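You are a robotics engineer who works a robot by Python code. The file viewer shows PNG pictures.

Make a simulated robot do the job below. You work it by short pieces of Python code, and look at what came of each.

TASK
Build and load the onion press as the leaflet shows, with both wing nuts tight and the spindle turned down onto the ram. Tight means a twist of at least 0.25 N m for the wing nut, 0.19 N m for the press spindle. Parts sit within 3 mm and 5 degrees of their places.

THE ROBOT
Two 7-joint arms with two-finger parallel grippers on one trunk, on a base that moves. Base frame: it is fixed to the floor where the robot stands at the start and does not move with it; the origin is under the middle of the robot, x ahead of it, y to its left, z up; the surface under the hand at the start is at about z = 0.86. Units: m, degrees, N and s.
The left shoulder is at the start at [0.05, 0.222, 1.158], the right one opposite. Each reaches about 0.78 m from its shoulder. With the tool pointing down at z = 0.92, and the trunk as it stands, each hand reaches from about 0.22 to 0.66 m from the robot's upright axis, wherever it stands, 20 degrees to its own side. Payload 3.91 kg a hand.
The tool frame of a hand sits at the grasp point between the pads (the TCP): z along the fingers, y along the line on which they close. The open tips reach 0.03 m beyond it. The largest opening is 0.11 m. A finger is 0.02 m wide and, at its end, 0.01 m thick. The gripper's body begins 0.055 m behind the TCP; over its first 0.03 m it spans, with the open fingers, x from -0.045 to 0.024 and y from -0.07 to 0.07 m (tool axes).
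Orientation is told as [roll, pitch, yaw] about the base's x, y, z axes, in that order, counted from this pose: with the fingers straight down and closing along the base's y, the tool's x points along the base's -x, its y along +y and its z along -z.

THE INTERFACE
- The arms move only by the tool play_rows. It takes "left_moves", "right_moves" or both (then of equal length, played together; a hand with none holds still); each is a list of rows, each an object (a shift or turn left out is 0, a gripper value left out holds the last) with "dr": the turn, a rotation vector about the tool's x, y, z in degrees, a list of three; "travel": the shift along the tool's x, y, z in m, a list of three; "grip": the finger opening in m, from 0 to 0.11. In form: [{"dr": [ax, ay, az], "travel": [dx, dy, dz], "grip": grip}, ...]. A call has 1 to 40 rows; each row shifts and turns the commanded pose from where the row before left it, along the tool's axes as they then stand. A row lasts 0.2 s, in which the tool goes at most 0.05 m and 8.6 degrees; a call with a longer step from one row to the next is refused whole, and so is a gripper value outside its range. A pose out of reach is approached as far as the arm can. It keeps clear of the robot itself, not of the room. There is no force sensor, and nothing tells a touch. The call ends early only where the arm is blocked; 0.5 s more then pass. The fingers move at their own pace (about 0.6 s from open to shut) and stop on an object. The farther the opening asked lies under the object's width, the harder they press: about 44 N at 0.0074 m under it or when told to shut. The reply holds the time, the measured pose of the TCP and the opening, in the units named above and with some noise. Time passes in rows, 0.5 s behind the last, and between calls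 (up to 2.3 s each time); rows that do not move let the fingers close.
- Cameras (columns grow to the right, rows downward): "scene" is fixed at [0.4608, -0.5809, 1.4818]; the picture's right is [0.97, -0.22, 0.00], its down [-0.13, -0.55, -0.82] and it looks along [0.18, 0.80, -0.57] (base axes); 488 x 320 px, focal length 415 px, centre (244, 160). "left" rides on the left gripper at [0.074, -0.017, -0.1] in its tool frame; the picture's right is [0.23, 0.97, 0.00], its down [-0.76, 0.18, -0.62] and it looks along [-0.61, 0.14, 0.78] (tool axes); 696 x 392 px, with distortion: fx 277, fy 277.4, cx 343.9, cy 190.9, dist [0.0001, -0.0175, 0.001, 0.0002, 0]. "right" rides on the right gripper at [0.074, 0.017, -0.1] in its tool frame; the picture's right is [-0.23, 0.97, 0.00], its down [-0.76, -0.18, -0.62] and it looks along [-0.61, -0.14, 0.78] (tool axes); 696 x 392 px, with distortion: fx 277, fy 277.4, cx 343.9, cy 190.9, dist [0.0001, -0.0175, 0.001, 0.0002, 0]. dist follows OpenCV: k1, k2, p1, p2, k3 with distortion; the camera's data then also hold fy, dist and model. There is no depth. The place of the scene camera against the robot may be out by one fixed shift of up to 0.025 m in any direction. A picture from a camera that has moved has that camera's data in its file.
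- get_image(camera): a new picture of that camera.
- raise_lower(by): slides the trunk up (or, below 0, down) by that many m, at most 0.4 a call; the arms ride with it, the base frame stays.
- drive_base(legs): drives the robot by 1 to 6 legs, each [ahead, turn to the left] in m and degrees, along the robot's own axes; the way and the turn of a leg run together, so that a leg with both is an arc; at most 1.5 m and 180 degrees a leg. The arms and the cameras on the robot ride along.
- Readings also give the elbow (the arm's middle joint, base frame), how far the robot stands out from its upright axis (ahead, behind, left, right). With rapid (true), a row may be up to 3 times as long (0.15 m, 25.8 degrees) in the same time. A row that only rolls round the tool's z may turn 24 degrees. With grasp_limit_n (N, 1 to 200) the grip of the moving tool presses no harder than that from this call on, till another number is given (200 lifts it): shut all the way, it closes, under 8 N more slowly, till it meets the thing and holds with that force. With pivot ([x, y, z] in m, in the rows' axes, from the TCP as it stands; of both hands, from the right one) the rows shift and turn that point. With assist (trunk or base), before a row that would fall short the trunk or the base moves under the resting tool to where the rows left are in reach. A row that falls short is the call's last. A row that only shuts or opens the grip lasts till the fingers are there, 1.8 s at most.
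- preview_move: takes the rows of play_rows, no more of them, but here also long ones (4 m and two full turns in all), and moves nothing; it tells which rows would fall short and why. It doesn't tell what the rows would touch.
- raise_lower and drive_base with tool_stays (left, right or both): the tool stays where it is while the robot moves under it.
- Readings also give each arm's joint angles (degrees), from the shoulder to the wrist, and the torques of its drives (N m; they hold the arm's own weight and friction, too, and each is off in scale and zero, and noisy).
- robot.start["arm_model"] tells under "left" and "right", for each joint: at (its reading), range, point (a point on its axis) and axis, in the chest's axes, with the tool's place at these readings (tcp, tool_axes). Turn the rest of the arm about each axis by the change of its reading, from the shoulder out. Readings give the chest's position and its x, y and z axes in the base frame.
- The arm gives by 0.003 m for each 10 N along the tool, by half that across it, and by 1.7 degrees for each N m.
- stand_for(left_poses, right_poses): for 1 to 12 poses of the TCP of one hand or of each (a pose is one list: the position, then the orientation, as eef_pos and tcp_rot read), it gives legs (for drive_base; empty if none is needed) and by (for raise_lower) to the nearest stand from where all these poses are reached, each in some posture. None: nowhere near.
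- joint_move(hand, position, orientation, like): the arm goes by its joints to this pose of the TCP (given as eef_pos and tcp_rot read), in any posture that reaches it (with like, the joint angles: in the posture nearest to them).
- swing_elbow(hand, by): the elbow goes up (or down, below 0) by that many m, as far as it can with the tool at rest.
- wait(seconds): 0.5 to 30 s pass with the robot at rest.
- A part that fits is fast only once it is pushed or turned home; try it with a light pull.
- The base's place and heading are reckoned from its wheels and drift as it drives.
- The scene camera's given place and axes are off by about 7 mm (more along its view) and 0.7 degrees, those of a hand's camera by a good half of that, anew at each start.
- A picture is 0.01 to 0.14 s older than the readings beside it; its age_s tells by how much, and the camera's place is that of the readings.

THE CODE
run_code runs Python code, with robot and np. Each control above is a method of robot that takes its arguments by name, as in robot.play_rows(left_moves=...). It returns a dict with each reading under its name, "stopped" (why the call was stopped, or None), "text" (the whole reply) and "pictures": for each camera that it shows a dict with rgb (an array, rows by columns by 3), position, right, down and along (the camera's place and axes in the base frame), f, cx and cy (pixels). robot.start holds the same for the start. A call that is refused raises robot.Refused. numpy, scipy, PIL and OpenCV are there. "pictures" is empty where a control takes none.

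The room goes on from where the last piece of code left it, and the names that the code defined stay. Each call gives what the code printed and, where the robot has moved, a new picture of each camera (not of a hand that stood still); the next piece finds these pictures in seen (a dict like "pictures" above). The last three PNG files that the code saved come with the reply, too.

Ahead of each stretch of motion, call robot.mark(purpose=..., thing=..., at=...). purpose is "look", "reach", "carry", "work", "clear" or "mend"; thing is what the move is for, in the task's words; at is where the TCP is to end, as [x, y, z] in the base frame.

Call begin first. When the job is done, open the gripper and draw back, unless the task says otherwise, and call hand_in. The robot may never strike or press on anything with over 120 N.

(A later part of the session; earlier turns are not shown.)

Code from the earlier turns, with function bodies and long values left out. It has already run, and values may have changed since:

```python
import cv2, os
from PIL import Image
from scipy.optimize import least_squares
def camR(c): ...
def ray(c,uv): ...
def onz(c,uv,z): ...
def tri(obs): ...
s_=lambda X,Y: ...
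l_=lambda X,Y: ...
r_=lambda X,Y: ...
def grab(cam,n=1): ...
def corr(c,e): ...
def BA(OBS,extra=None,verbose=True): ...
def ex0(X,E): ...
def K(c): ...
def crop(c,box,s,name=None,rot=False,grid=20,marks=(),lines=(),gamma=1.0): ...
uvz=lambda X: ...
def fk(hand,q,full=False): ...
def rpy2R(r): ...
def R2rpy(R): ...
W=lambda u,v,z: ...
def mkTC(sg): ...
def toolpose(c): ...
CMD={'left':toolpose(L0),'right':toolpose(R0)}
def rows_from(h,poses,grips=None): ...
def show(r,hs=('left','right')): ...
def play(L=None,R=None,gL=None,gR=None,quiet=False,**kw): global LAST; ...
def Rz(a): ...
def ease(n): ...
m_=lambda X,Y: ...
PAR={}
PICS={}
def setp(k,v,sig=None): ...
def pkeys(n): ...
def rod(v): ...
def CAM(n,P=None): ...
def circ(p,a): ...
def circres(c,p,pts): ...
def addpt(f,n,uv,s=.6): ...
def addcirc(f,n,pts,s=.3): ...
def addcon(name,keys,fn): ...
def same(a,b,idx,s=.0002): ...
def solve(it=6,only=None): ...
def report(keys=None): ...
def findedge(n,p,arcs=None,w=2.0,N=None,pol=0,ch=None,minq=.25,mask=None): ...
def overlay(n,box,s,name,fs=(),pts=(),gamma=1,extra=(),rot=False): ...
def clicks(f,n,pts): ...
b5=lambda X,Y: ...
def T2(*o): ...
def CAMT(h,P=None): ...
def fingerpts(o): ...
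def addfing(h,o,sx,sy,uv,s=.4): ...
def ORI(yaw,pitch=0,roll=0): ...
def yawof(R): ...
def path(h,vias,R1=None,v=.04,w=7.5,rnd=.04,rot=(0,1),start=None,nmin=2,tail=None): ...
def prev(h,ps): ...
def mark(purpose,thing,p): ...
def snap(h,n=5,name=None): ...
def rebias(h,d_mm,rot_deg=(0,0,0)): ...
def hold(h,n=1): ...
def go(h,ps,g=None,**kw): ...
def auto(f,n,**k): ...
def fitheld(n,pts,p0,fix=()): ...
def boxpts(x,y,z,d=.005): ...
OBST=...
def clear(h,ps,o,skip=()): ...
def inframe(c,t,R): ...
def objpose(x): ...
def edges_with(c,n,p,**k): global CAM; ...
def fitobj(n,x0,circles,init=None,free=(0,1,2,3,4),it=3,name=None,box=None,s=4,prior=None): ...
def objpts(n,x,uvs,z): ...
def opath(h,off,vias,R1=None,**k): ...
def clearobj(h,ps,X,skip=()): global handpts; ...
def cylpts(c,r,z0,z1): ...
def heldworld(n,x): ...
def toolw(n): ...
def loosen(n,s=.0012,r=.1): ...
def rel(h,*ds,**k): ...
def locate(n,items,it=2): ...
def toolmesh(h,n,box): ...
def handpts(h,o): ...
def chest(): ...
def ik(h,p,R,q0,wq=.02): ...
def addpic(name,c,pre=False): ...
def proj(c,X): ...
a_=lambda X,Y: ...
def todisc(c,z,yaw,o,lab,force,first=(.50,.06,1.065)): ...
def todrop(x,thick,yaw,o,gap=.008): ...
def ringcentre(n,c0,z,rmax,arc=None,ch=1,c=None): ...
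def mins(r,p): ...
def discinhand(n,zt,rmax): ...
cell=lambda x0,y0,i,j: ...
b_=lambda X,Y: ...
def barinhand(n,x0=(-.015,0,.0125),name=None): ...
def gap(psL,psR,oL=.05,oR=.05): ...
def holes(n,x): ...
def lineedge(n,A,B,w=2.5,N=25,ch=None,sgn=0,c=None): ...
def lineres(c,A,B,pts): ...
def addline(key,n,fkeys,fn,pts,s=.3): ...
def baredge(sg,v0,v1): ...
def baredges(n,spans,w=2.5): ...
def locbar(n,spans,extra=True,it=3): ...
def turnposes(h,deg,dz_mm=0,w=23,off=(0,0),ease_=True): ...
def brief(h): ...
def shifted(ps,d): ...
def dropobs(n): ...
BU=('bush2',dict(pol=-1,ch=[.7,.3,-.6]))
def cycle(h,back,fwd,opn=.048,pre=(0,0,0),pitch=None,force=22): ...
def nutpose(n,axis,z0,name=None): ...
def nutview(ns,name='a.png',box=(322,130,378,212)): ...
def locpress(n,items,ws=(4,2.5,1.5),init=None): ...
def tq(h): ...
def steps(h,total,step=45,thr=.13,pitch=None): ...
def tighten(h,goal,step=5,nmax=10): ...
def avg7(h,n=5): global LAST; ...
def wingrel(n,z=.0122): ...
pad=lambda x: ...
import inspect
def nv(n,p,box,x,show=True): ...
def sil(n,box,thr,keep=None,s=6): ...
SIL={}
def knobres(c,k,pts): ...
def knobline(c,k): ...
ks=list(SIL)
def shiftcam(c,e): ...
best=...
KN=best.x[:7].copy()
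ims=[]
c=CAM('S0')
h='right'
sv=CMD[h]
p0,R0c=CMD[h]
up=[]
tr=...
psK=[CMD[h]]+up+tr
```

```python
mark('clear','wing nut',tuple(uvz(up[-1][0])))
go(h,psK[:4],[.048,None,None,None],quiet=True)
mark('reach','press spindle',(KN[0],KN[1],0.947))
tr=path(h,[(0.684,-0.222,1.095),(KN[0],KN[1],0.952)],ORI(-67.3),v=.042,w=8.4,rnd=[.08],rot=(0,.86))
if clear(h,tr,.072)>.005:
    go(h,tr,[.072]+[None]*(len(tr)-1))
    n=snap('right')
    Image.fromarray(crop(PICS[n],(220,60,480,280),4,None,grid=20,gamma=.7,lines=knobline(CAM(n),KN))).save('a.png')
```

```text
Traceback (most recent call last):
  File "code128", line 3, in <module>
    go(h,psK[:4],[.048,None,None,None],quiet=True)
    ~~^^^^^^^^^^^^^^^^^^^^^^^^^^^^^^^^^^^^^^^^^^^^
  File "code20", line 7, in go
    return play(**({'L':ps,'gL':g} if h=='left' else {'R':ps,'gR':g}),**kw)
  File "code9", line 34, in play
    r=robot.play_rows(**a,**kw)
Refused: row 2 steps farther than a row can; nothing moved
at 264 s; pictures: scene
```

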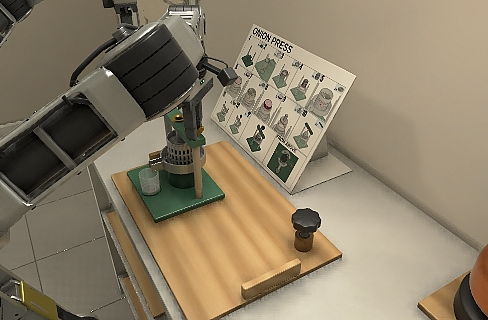

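```python
print(uvz(CMD[h][0]),yawof(CMD[h][1]))
p=uvz(CMD[h][0])
tr=path(h,[(p[0],p[1],1.125),(0.684,-0.222,1.105),(KN[0],KN[1],0.952)],ORI(-67.3),v=.042,w=8.4,rnd=[.02,.08],rot=(0,.9))
print(len(tr),[(tuple(int(x) for x in np.round(uvz(p)*1000)),round(yawof(R))) for p,R in tr])
i0=next(i for i,(q,R) in enumerate(tr) if uvz(q)[1]<-.03)
sv=CMD[h]; c1=clear(h,tr[:i0],.048); CMD[h]=tr[i0-1]; c2=clear(h,tr[i0:],.072); CMD[h]=sv
if c1>0.001 and c2>.005 and prev(h,tr):
    mark('clear','wing nut',(p[0],p[1],p[2]))
    go(h,hold(h),[.048],quiet=True)
    mark('reach','press spindle',(KN[0],KN[1],0.947))
    go(h,tr,[None]*i0+[.072]+[None]*(len(tr)-1-i0))
    n=snap('right')
    Image.fromarray(crop(PICS[n],(220,60,480,280),4,None,grid=20,gamma=.7,lines=knobline(CAM(n),KN))).save('a.png')
```

```text
[ 0.5654 -0.0049  1.0789] 130.99999999999997
25 [((565, -5, 1082), 132), ((565, -5, 1090), 136), ((565, -5, 1103), 142), ((568, -10, 1121), 150), ((577, -27, 1123), 158), ((586, -43, 1121), 167), ((596, -60, 1120), 175), ((605, -77, 1118), -177), ((614, -93, 1117), -168), ((623, -110, 1115), -160), ((632, -127, 1114), -152), ((641, -144, 1112), -143), ((650, -160, 1110), -135), ((659, -177, 1106), -127), ((668, -192, 1098), -118), ((675, -205, 1086), -110), ((680, -214, 1071), -102), ((683, -220, 1053), -93), ((684, -223, 1034), -85), ((684, -223, 1015), -77), ((684, -223, 996), -68), ((684, -224, 977), -67), ((684, -224, 963), -67), ((684, -224, 955), -67), ((684, -224, 952), -67)]
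clear {'postR': (16, 'finger'), 'bar0': (3, 'finger'), 'bar1': (3, 'finger'), 'bar2': (3, 'finger'), 'bar3': (13, 'finger'), 'bar4': (29, 'finger'), 'nutR': (4, 'finger')}
clear {'postR': (36, 'finger'), 'knob': (9, 'finger'), 'nutR': (23, 'finger')}
preview 25 every row is in reach
t 269.8 stopped None chest [0.1151, 0.0145, 1.1654]
  right uvz [ 0.6834 -0.2222  0.9507] cmd [ 0.6844 -0.2241  0.952 ] rot [0.0, -0.1, -51.5] cmd [  0.    0.  -51.3] open 0.0719 
    q [93.4, 23.5, -102.4, 58.6, -81.6, 82.3, -81.0] tau [13.27, -0.33, 5.5, -1.22, -0.13, -0.01, 0.0]
R_93 tool uvz [ 683.4 -224.3  951.6] rpy [ -0.03   0.01 -67.34] minus cmd [-0.9 -0.3 -0.4] [-0.    0.03 -0.04]
at 270 s; pictures: scene, right, a.png
```

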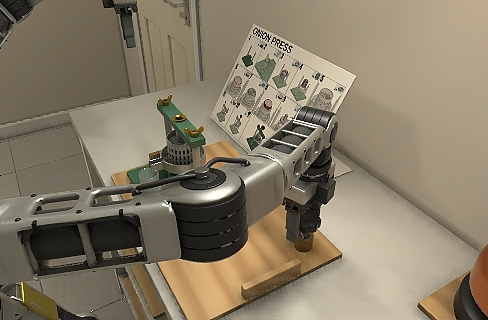

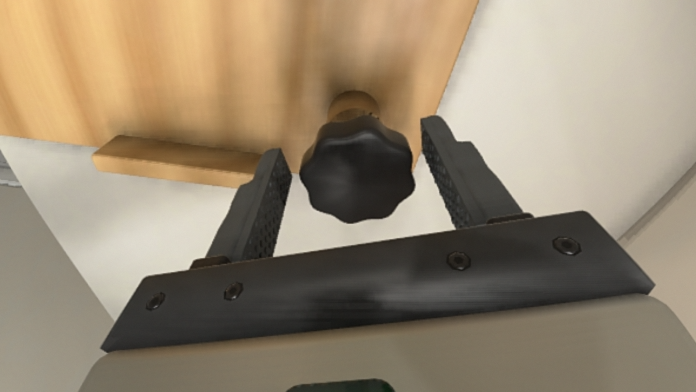

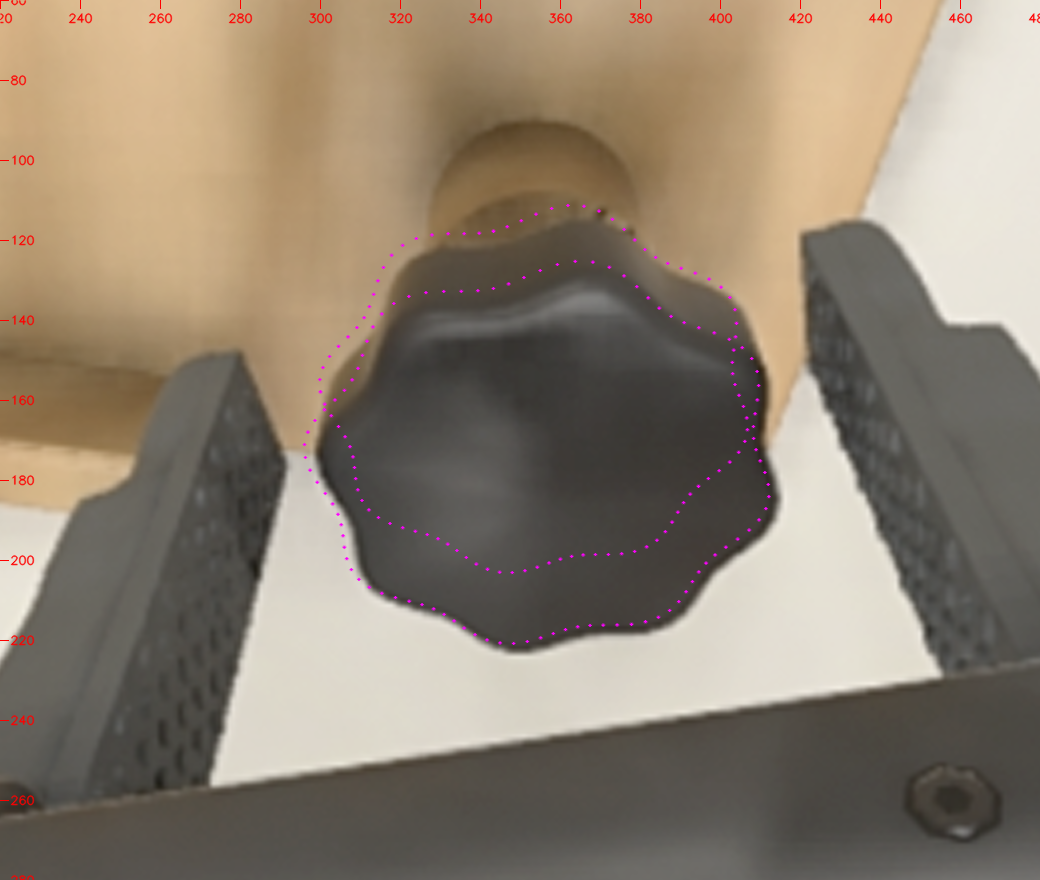

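```python
img=PICS[n]['rgb']; print([tuple(int(v) for v in img[y,x]) for x,y in[(360,180),(400,140),(410,130),(310,140),(300,200),(360,228),(310,152)]])
SIL[n]=sil(n,(294,110,418,228),115,lambda x,y:(y>135)&~((x<320)&(y<165)))
ks=list(SIL)
def f(y):
    r=[knobres(shiftcam(CAM(k),y[7+3*i:10+3*i]),y,SIL[k])/(.0002 if k==n else .0004) for i,k in enumerate(ks)]
    return np.concatenate(r+[y[7:]/.001*2])
s=least_squares(f,np.r_[KN,np.zeros(3*len(ks))],x_scale=np.r_[[.001]*6,.05,[.001]*3*len(ks)],loss='soft_l1')
print(round(s.cost,1),np.round(s.x[:6]*1000,1),np.round(np.degrees(s.x[6]),1)); print(np.round(s.x[7:].reshape(-1,3)*1000,1))
KN=s.x[:7].copy(); e=s.x[-3:]
tw,Rw=toolw(n); tw=tw+e
print('knob top minus tool (uvz mm)',np.round((KN[:3]-tw)*1000,2),'in tool',np.round(Rw.T@(KN[:3]-tw)*1000,2))
Image.fromarray(crop(PICS[n],(270,80,440,240),6,None,grid=20,gamma=.6,lines=knobline(shiftcam(CAM(n),e),KN))).save('a.png')
```

```text
[(35, 32, 30), (62, 55, 45), (185, 148, 105), (156, 126, 90), (201, 193, 179), (204, 196, 180), (86, 68, 45)]
78.4 [ 684.9 -224.5  949.7   13.9   25.7    1.3] 45.3
[[ 0.  -0.4  0.8]
 [ 1.1 -0.2 -0.4]
 [-0.1  0.3  0.3]
 [ 0.   0.1 -0.4]
 [ 1.  -0.1  1. ]
 [-0.8 -0.1 -0.1]
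 [-1.   0.5 -0.6]]
knob top minus tool (uvz mm) [ 2.4  -0.66 -1.26] in tool [-1.54  1.95  1.26]
at 270 s; pictures: a.png
```

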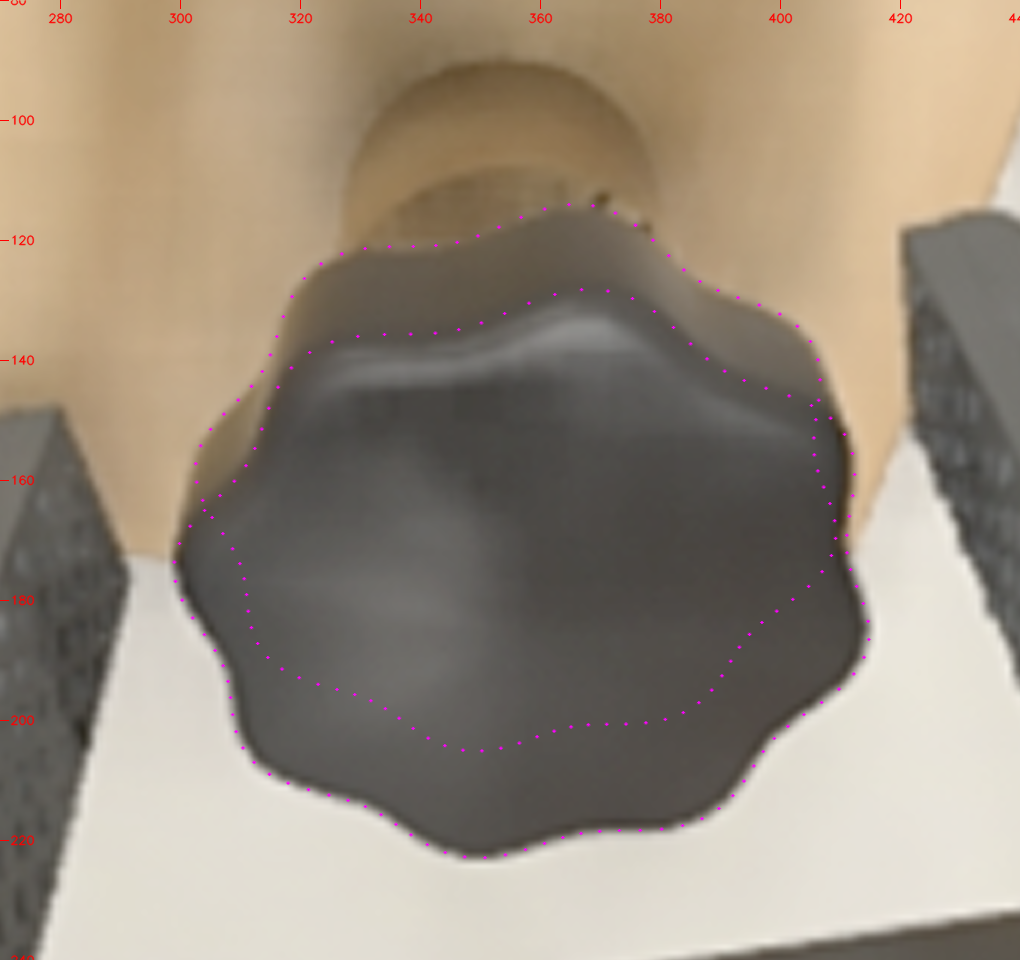

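```python
ims=[]
for i,k in enumerate(ks):
    if k in('R2',): continue
    c=shiftcam(CAM(k),s.x[7+3*i:10+3*i]); q=proj(c,np.array([[KN[0],KN[1],.89]]))[0]; box=(int(q[0])-40,int(q[1])-40,int(q[0])+40,int(q[1])+40)
    a=np.linspace(0,2*np.pi,48,endpoint=False)
    ims.append(crop(PICS[k],box,6,None,grid=20,gamma=.8,lines=[proj(c,circ(np.array([KN[0],KN[1],z,r]),a)) for z,r in((.8732,.017),(.905,.017),(.905,.009))]))
Image.fromarray(np.vstack([np.hstack(ims[:3]),np.hstack(ims[3:])])).save('a.png')
```

```text
at 270 s; pictures: a.png
```

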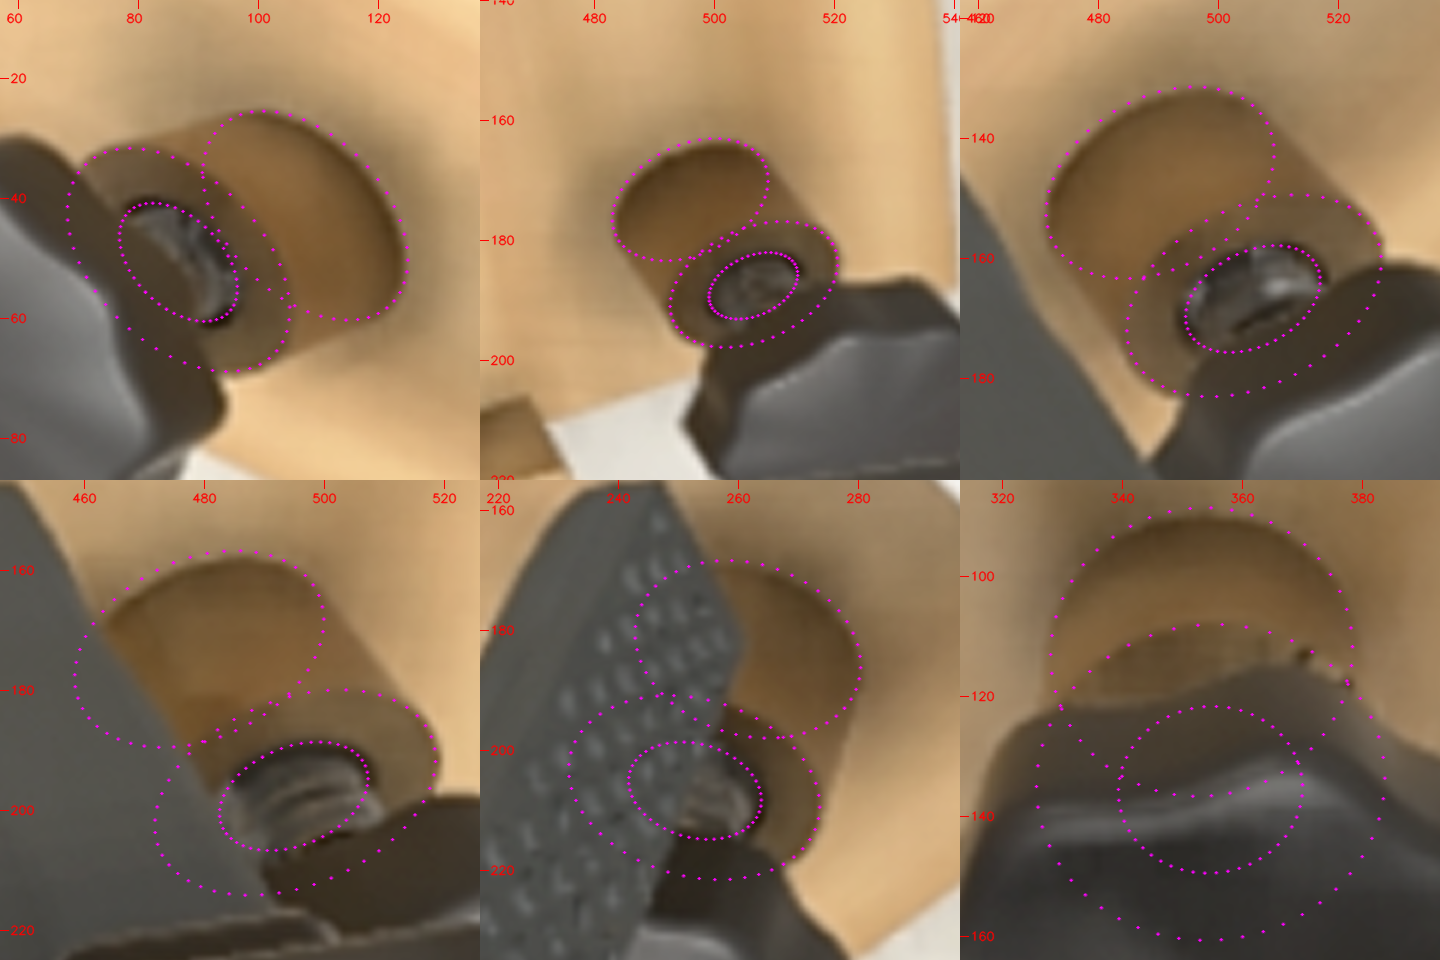

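```python
ps=rel(h,(2.3,-0.6,-8),nmin=3); ps=ps+[ps[-1]]*2
go(h,ps,[None]*(len(ps)-1)+[0.0],grasp_limit_n=45)
n=snap('right')
def knobin(n,x0,pts=None,free=(0,1,2,5),name=None):
    """pose of the knob's top in the tool frame: xyz, two tilts, lobe angle"""
    c0=CAMT(PICS[n]['cam']); x=np.array(x0,float); fr=list(free)
    def mk(y):
        xx=x.copy(); xx[fr]=y; return inframe(c0,*objpose(xx)),np.r_[0,0,0,KN[3:6],xx[5]]
    so=least_squares(lambda y:knobres(*mk(y),pts)/.0002,x[fr],x_scale=np.array([.001]*3+[.02]*3)[fr],loss='soft_l1')
    c,k=mk(so.x); x[fr]=so.x
    print('knob in hand',np.round(x[:3]*1000,2),'tilt',np.round(np.degrees(x[3:5]),2),'lobes',round(np.degrees(x[5])%45,1),'med',np.median(np.abs(so.fun)).round(2))
    if name: crop(PICS[n],(270,80,440,250),6,name,grid=20,gamma=.6,lines=knobline(c,k)+[pts])
    return x
Image.fromarray(crop(PICS[n],(270,80,440,250),6,None,grid=20,gamma=.6)).save('a.png')
```

```text
t 271.6 stopped None chest [0.1151, 0.0144, 1.1654]
  right uvz [ 0.6865 -0.2237  0.9433] cmd [ 0.6867 -0.2247  0.944 ] rot [-0.1, -0.1, -51.5] cmd [  0.    0.  -51.3] open 0.0552 
    q [92.4, 22.9, -102.5, 57.2, -81.9, 81.6, -81.7] tau [13.86, 0.29, 5.03, -1.11, -0.13, -0.03, 0.0]
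R_94 tool uvz [ 685.  -224.3  943.9] rpy [ -0.05  -0.08 -67.35] minus cmd [-1.6  0.3 -0.1] [-0.1   0.02 -0.05]
at 272 s; pictures: scene, right, a.png
```

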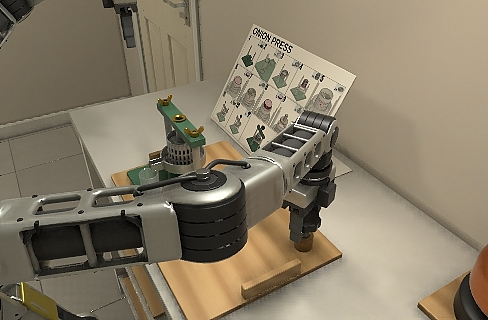

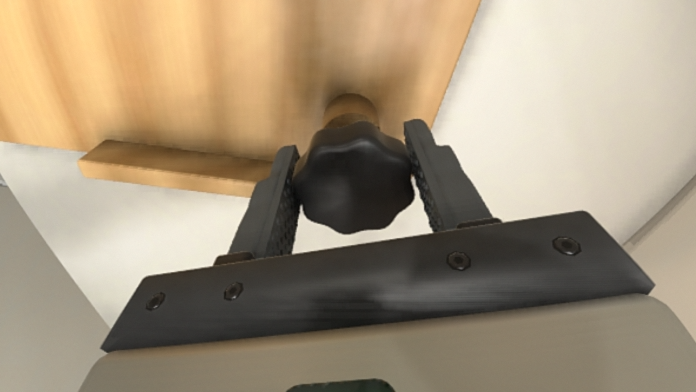

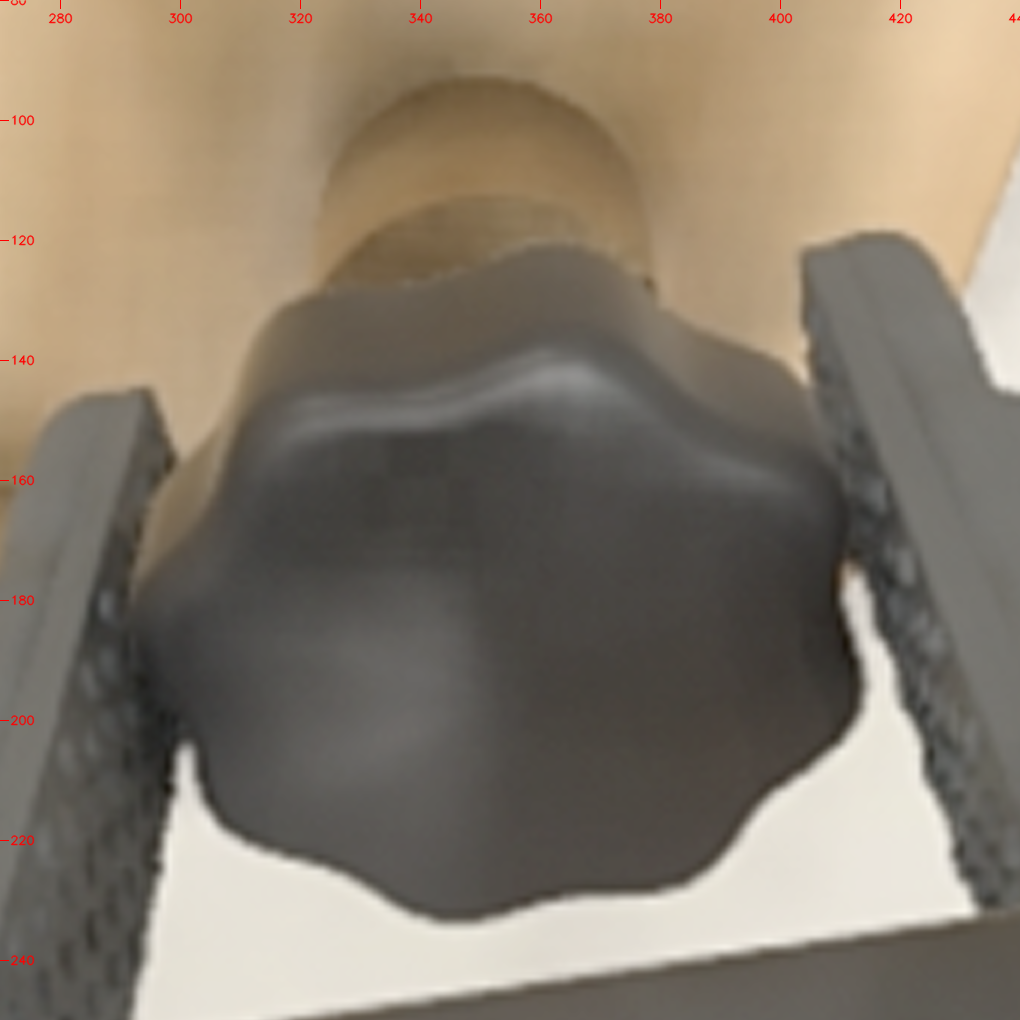

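```python
def knobpts(n,thr=118):
    a=sil(n,(300,200,416,240),thr,lambda x,y:(x>305)&(x<412)&(y>203)&(y<237))
    return a
pts=knobpts(n)
ex=np.array([[314,135],[318,131],[384,133],[390,136],[396,138.5],[400,140.5],[310.5,143],[350,123.2],[356,121.3],[362,120.7],[368,122]],float)
xk=knobin(n,[0,0,-.0065,0,0,np.radians(22.5)],np.vstack([pts,ex]),name='a.png')
print(PAR['bush2'])
B=PAR['bush2'][:3].copy(); p=uvz(CMD[h][0])
tr=path(h,[(p[0],p[1],1.10),(0.605,0.0,1.175),(B[0],B[1],1.168),(B[0],B[1],1.137)],ORI(52),v=.04,w=8.2,rnd=[.085,.04,.02],rot=(.1,.93))
print(len(tr),[(tuple(int(x) for x in np.round(uvz(p)*1000)),round(yawof(R))) for p,R in tr])
clear(h,tr,.056,skip=('knob',)); prev(h,tr); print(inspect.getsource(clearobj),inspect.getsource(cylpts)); print(gap([CMD['left']]*len(tr),tr))
```

```text
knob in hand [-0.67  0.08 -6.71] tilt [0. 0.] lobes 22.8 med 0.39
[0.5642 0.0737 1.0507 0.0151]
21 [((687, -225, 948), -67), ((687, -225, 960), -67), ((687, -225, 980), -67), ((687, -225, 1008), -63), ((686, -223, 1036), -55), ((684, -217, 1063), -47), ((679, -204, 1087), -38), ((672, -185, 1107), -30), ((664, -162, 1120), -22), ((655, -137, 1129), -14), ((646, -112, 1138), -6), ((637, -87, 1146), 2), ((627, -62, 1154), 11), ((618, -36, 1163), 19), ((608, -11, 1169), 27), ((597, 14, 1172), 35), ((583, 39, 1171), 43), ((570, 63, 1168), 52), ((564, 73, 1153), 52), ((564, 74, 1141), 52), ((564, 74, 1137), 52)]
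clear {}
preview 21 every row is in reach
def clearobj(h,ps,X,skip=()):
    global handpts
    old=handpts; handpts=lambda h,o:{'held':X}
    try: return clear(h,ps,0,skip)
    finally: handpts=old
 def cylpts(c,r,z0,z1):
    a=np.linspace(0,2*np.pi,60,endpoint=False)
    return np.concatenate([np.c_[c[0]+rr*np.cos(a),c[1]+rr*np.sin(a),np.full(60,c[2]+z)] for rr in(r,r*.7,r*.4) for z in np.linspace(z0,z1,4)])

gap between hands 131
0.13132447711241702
at 272 s; pictures: scene, a.png
```

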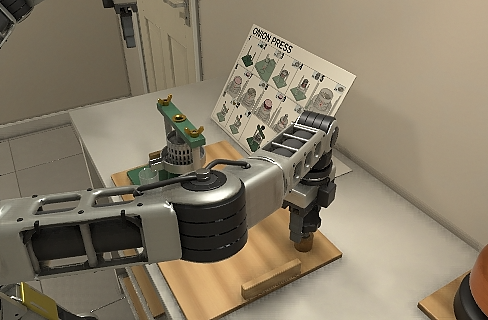

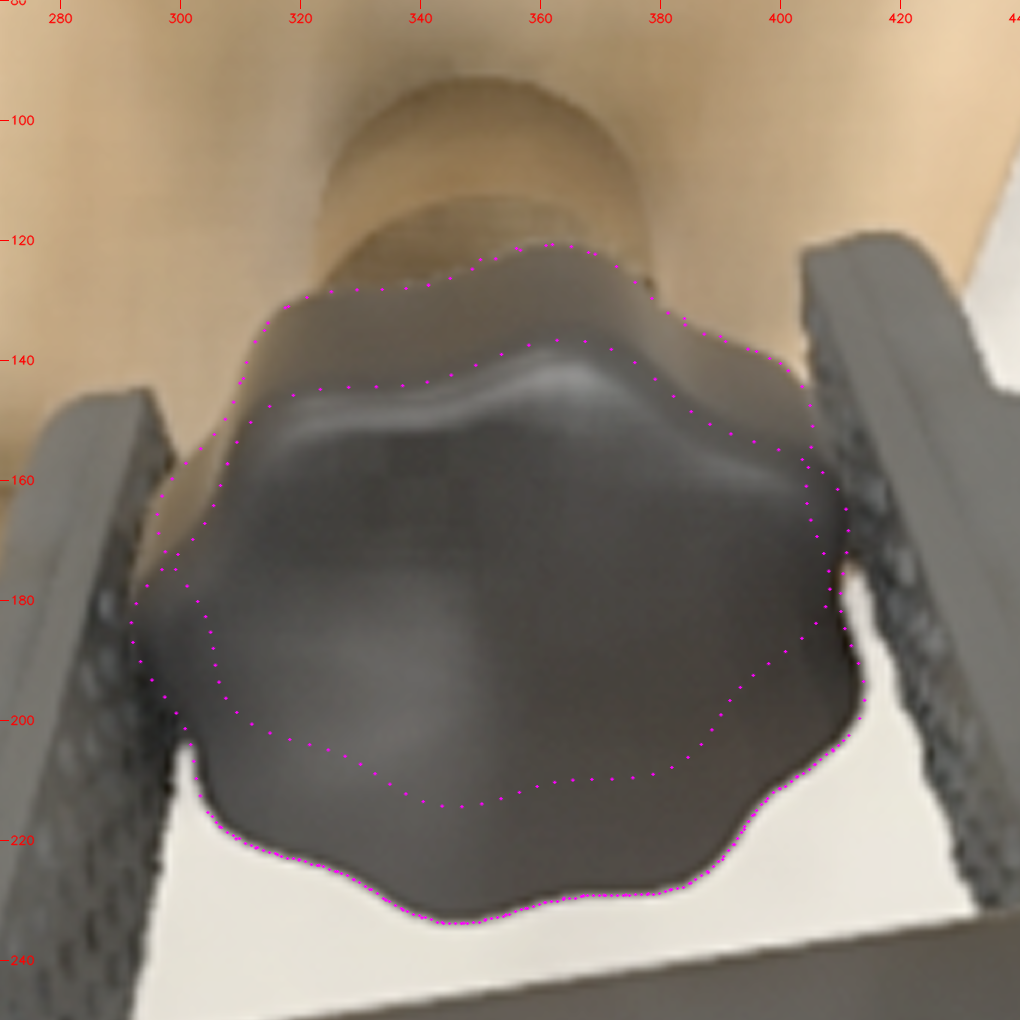

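```python
print(clearobj(h,tr,cylpts([0,0,0],.009,.007,.072),skip=('knob',)))
mark('carry','press spindle',(B[0],B[1],1.115))
go(h,tr)
nr=snap('right'); nl=snap('left',8)
a=np.linspace(0,2*np.pi,48,endpoint=False)
Image.fromarray(crop(PICS[nr],(270,60,440,250),5,None,grid=20,gamma=.6)).save('a.png')
Image.fromarray(crop(PICS[nl],(596,50,696,150),9,None,grid=10,gamma=.7)).save('b.png')
```

```text
clear {'ram': (39, 'held'), 'bar2': (25, 'held'), 'bar3': (18, 'held'), 'bar4': (14, 'held'), 'bar5': (14, 'held'), 'bar6': (20, 'held'), 'bar7': (34, 'held'), 'nutR': (33, 'held')}
0.014000000000000234
t 276.1 stopped None chest [0.1148, 0.0133, 1.1654]
  right uvz [0.5637 0.0764 1.135 ] cmd [0.5642 0.0737 1.137 ] rot [-0.2, -0.1, 67.6] cmd [ 0.  0. 68.] open 0.0552 
    q [110.2, -12.4, -86.8, 52.9, -73.5, 100.7, -166.9] tau [11.21, 3.39, 4.97, -1.78, -0.18, 0.01, -0.04]
R_95 tool uvz [ 563.5   75.8 1136.3] rpy [-0.24 -0.18 51.79] minus cmd [-0.8  2.1 -0.7] [-0.01 -0.3  -0.21]
L_96 tool uvz [ 548.7  320.6 1169. ] rpy [ -0.04   0.07 169.97] minus cmd [-1.3  0.6 -1. ] [ 0.03 -0.08 -0.03]
at 276 s; pictures: scene, right, a.png, b.png
```

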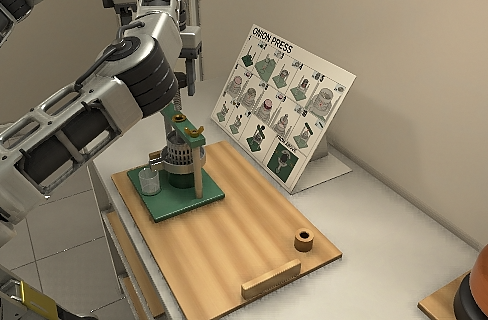

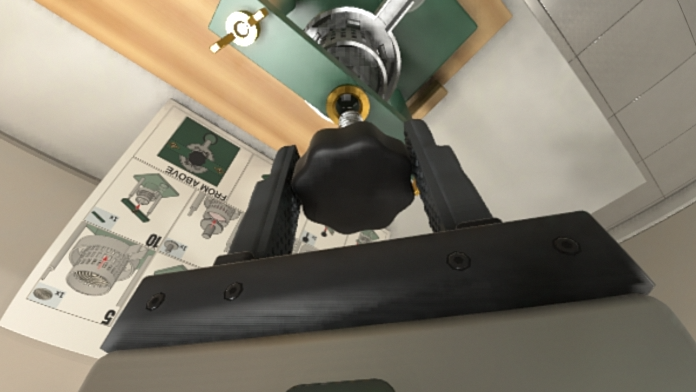

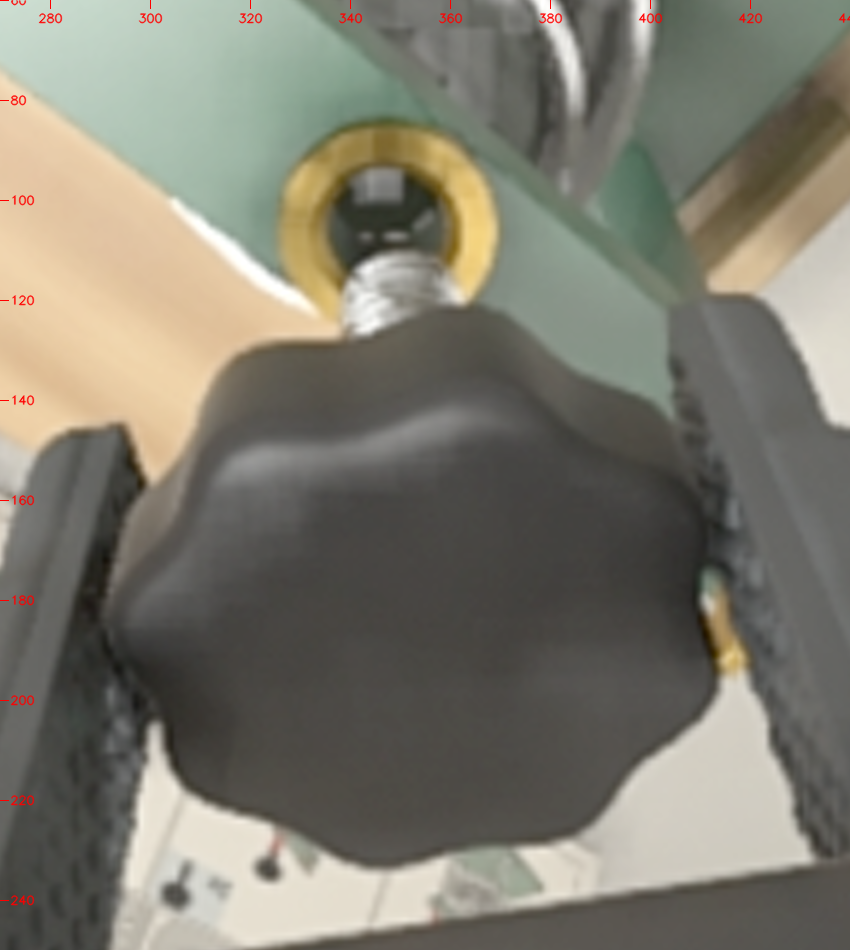

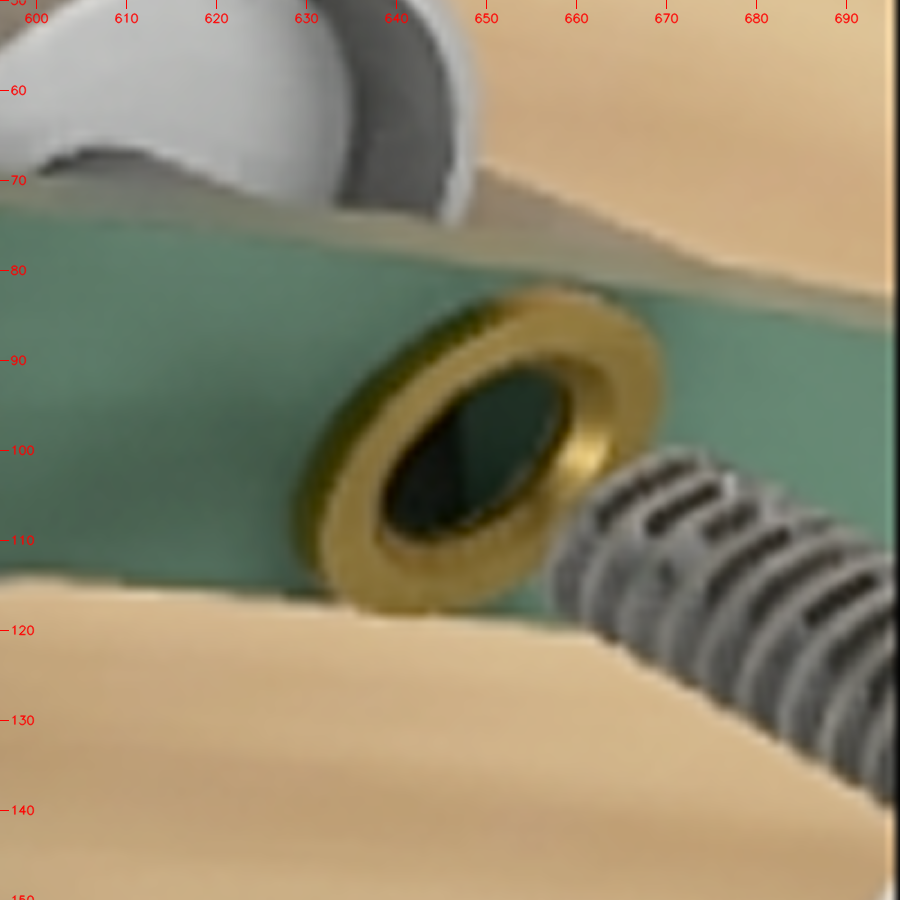

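```python
locpress(nr,[('bush2',dict(BU[1],arcs=[(-135,135)]))])
locpress(nl,[('bush2',dict(BU[1],arcs=[(-140,140)]))])
def shaftlines(c,p,r,z1=.03):
    a=np.linspace(0,2*np.pi,48,endpoint=False); d=c['position'][:2]-p[:2]; D=np.linalg.norm(d); a0=np.arctan2(d[1],d[0]); b=np.arccos(r/D)
    L=[proj(c,circ(np.r_[p,r],a))]
    for sg in(1,-1): L.append(proj(c,np.array([[p[0]+r*np.cos(a0+sg*b),p[1]+r*np.sin(a0+sg*b),p[2]+z] for z in np.linspace(0,z1,16)])))
    return L
tw,Rw=toolw(nr); tip=tw+Rw@np.array([xk[0],xk[1],.068]); print('tool',tw,'tip',np.round((tip-B)*1000,1))
def both(tip,r=.008,name='a.png'):
    ims=[]
    for k,box in((nr,(315,72,385,142)),(nl,(626,72,696,142))):
        c=CAM(k); ims.append(crop(PICS[k],box,11,None,grid=10,gamma=.8,lines=shaftlines(c,tip,r)+[proj(c,circ(PAR['bush2'],a)),proj(c,circ(np.r_[B,.010],a))]))
    Image.fromarray(np.hstack(ims)).save(name)
both(tip)
```

```text
R_95 err [-0.2 -0.3 -0.5] [ 0.01 -0.01 -0.  ] {'bush2': 0.12}
L_96 err [-0.8 -0.1  0.1] [ 0.01 -0.01 -0.  ] {'bush2': 0.11}
tool [0.5632 0.0752 1.1365] tip [-0.3  2.1 17.8]
at 276 s; pictures: a.png
```

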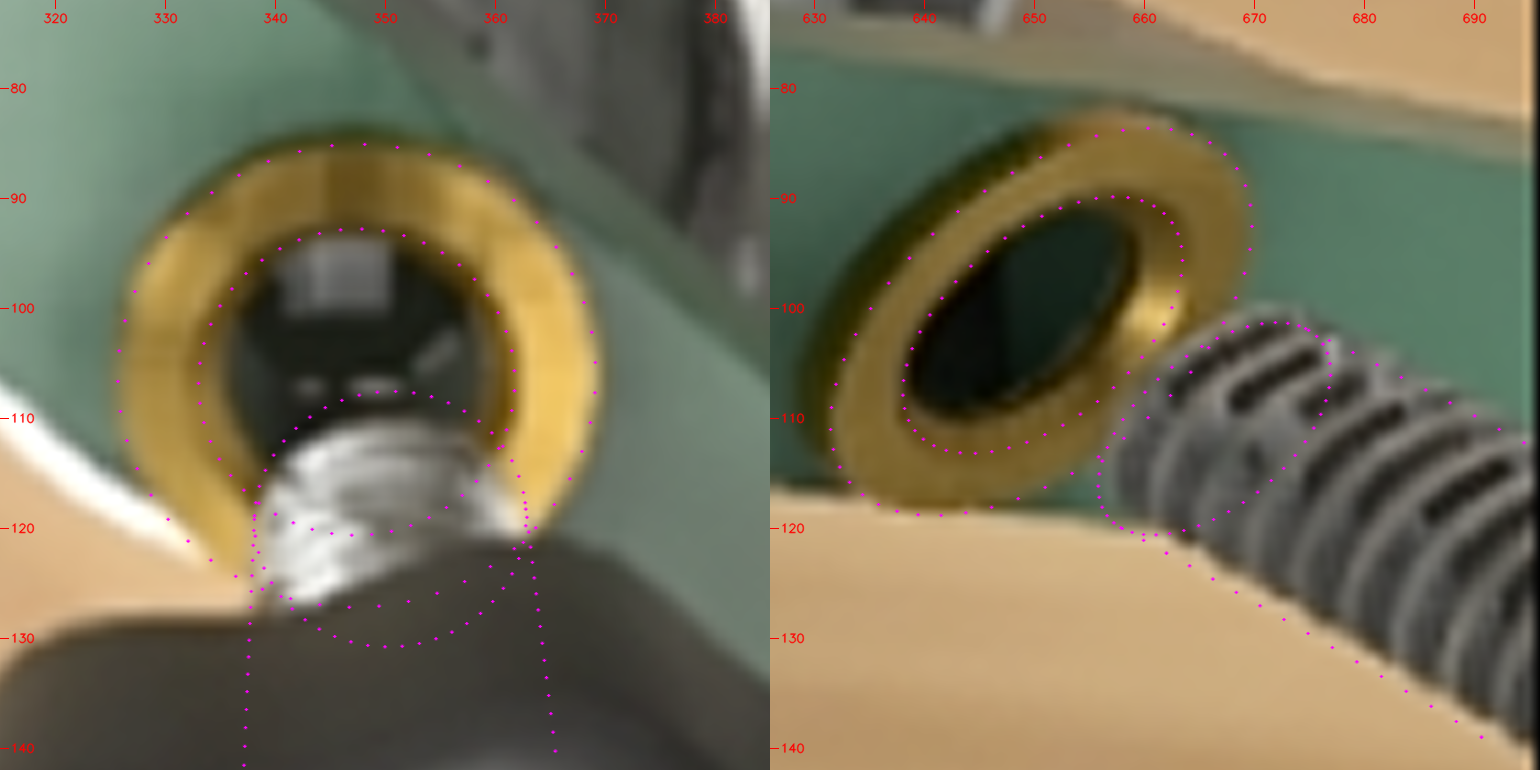

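```python
go(h,rel(h,(-0.1,-2.4,-7),(-0.1,-2.4,-17),v=.006,rnd=.004))
nr=snap('right'); nl=snap('left',8)
locpress(nr,[('bush2',dict(BU[1],arcs=[(-110,110)]))])
locpress(nl,[('bush2',dict(BU[1],arcs=[(-130,130)]))])
tw,Rw=toolw(nr); tip=tw+Rw@np.array([xk[0],xk[1],.0698]); print('tool',tw,'tip',np.round((tip-B)*1000,1))
both(tip)
```

```text
t 277.6 stopped None chest [0.1148, 0.0134, 1.1654]
  right uvz [0.5646 0.0721 1.1184] cmd [0.5641 0.0713 1.12  ] rot [0.1, -0.2, 67.6] cmd [ 0.  0. 68.] open 0.0553 
    q [108.4, -10.8, -87.6, 56.1, -74.3, 98.9, -165.7] tau [10.99, 2.65, 4.55, -1.19, -0.17, -0.02, 0.1]
R_97 tool uvz [ 563.5   72.4 1120. ] rpy [ 0.05 -0.08 51.7 ] minus cmd [-0.6  1.1 -0. ] [ 0.09 -0.01 -0.3 ]
L_98 tool uvz [ 548.5  319.8 1168. ] rpy [  0.     0.14 170.04] minus cmd [-1.5 -0.2 -2. ] [-0.03 -0.14  0.04]
R_97 err [ 0.2 -0.6  0.3] [0.01 0.01 0.  ] {'bush2': 0.13}
L_98 err [-0.9  0.2  0.4] [ 0.   -0.03  0.  ] {'bush2': 0.12}
tool [0.5631 0.0724 1.1193] tip [-0.8 -0.7 -1.1]
at 278 s; pictures: scene, right, a.png
```

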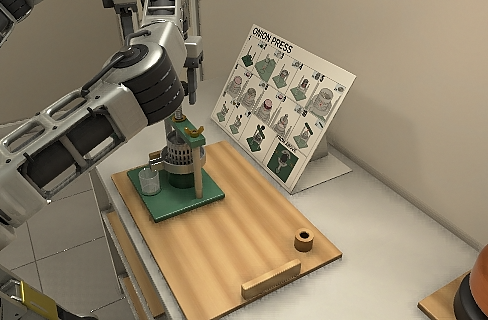

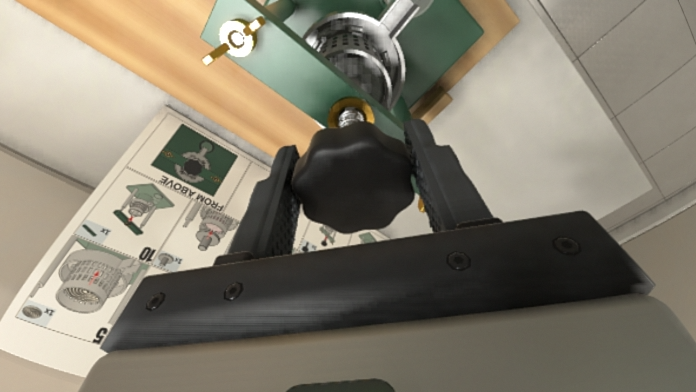

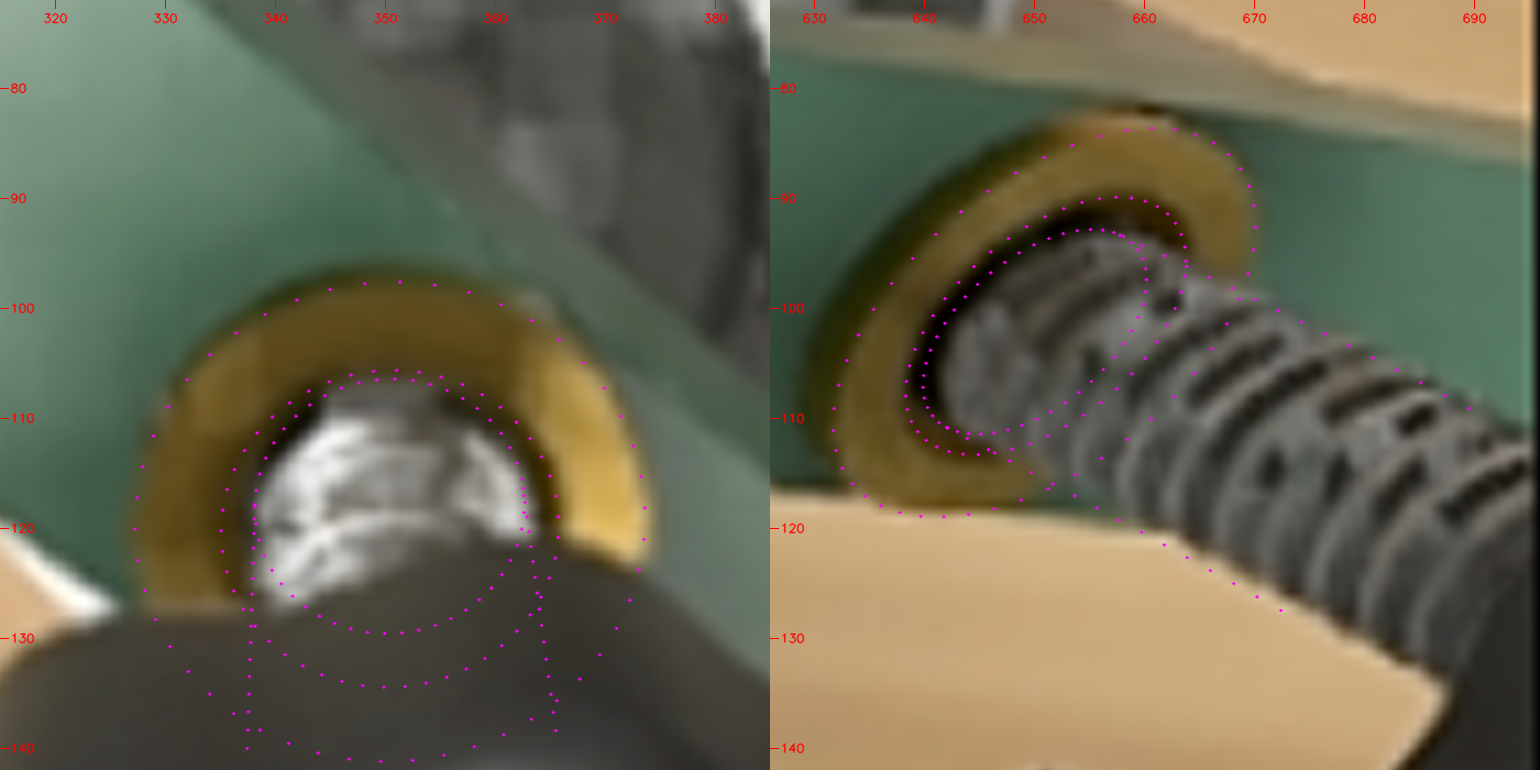

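```python
go(h,rel(h,(0.4,0.4,-4.5),nmin=3))
def look(two=True):
    global nr,nl,tip
    nr=snap('right'); nl=snap('left',8)
    locpress(nr,[('bush2',dict(BU[1],arcs=[(-95,95)]))])
    locpress(nl,[('bush2',dict(BU[1],arcs=[(-130,130)]))])
    tw,Rw=toolw(nr); tip=tw+Rw@np.array([xk[0],xk[1],.0698]); print('tool',tw,'tip',np.round((tip-B)*1000,1))
    both(tip)
look()
```

```text
t 278.4 stopped None chest [0.1145, 0.013, 1.1655]
  right uvz [0.5634 0.0732 1.1158] cmd [0.5645 0.0717 1.1155] rot [-0.2, -0.1, 67.7] cmd [ 0.  0. 68.] open 0.055 
    q [108.2, -10.9, -87.8, 56.4, -74.5, 98.8, -165.5] tau [9.06, 1.25, 3.69, -1.98, -0.36, -0.47, -0.12]
R_99 tool uvz [ 563.7   72.7 1117.3] rpy [-0.22 -0.03 51.87] minus cmd [-0.8  1.   1.8] [-0.11 -0.2  -0.13]
L_100 tool uvz [ 548.2  319.5 1168.3] rpy [ -0.03   0.16 170.03] minus cmd [-1.8 -0.5 -1.7] [-0.   -0.16  0.03]
R_99 err [ 0.  -0.8 -0.7] [0.02 0.   0.  ] {'bush2': 0.11}
L_100 err [-0.9  0.2  0.3] [ 0.   -0.03  0.  ] {'bush2': 0.12}
tool [0.5629 0.0721 1.1173] tip [-0.8 -1.2 -3.1]
at 278 s; pictures: scene, a.png
```

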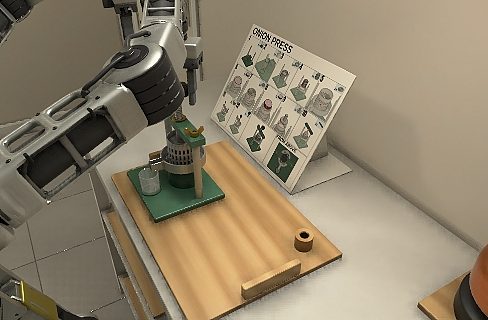

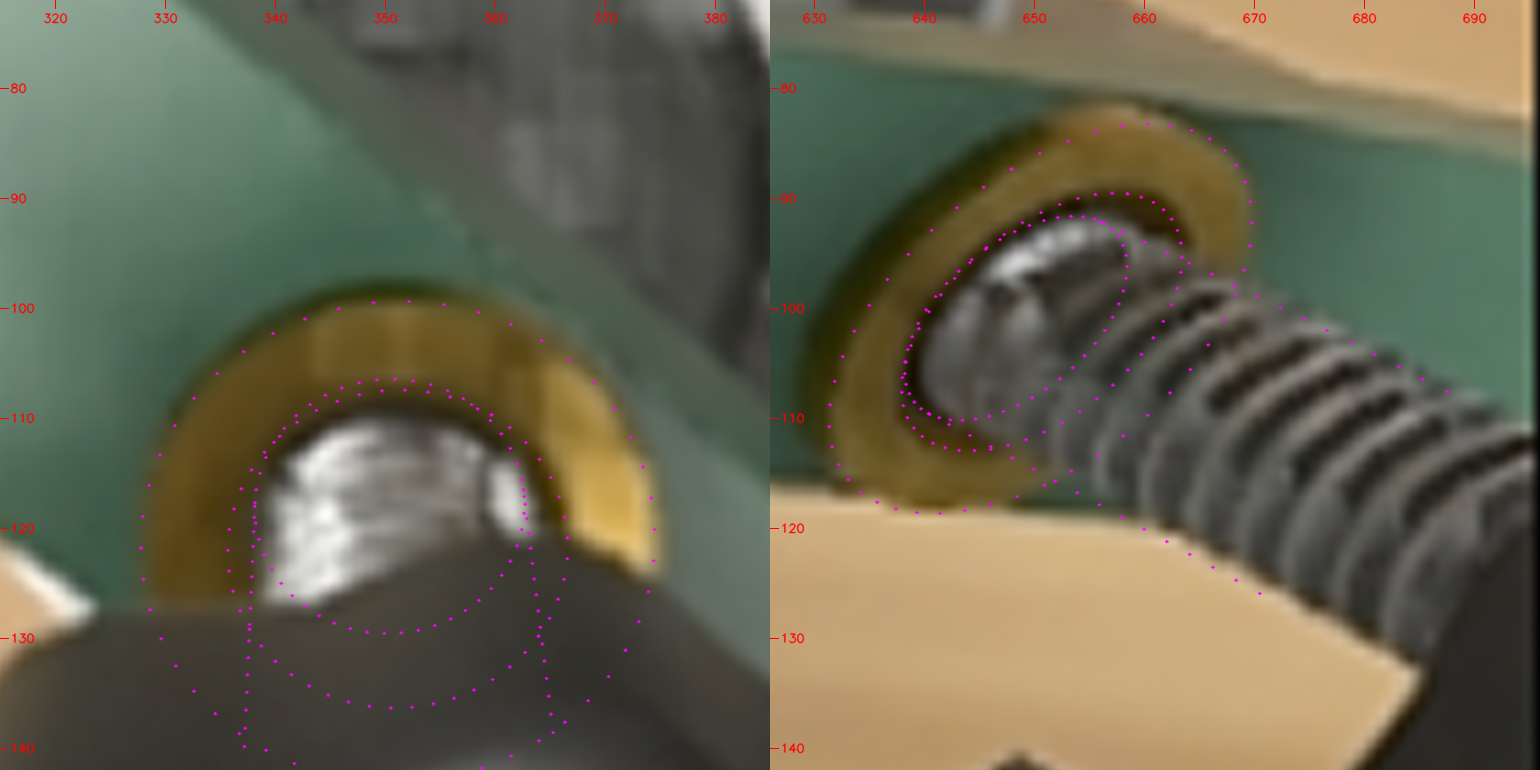

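```python
c=CAM(nl); q=proj(c,np.array([[B[0]-.008,B[1]+.002,1.06],[B[0]-.008,B[1]+.002,1.07],[B[0]-.008,B[1]+.002,1.08]])); print(q)
mark('work','press spindle',(B[0],B[1],1.095))
go(h,turnposes(h,150,1.2,off=(-0.0004,0.0001)),quiet=True); brief(h)
nl0=nl; look()
```

```text
[[651.6737 115.2357]
 [661.8392 120.7564]
 [672.4704 126.7008]]
t 280.4 z 1114.7 cmd 1114.3 uv [0.9 2.7] yaw -97.9 lag 0.1 j7 -18.6 tau [9.77, 2.97, 2.93, -2.09, -0.28, 0.68, -0.03] open 0.055 None
R_101 tool uvz [ 564.1   74.9 1114.9] rpy [ -0.23  -0.03 -98.01] minus cmd [-0.6  2.4  0.6] [ 0.01  0.23 -0.01]
L_102 tool uvz [ 548.5  320.1 1167.8] rpy [  0.02   0.14 170.05] minus cmd [-1.5  0.1 -2.2] [-0.04 -0.13  0.05]
R_101 err [ 0.2 -0.6 -0.3] [ 0.01  0.   -0.  ] {'bush2': 0.12}
L_102 err [-1.   0.3  0.3] [ 0.   -0.03  0.01] {'bush2': 0.17}
tool [0.5645 0.0755 1.1147] tip [-0.   1.2 -5.7]
at 280 s; pictures: scene, right, a.png
```

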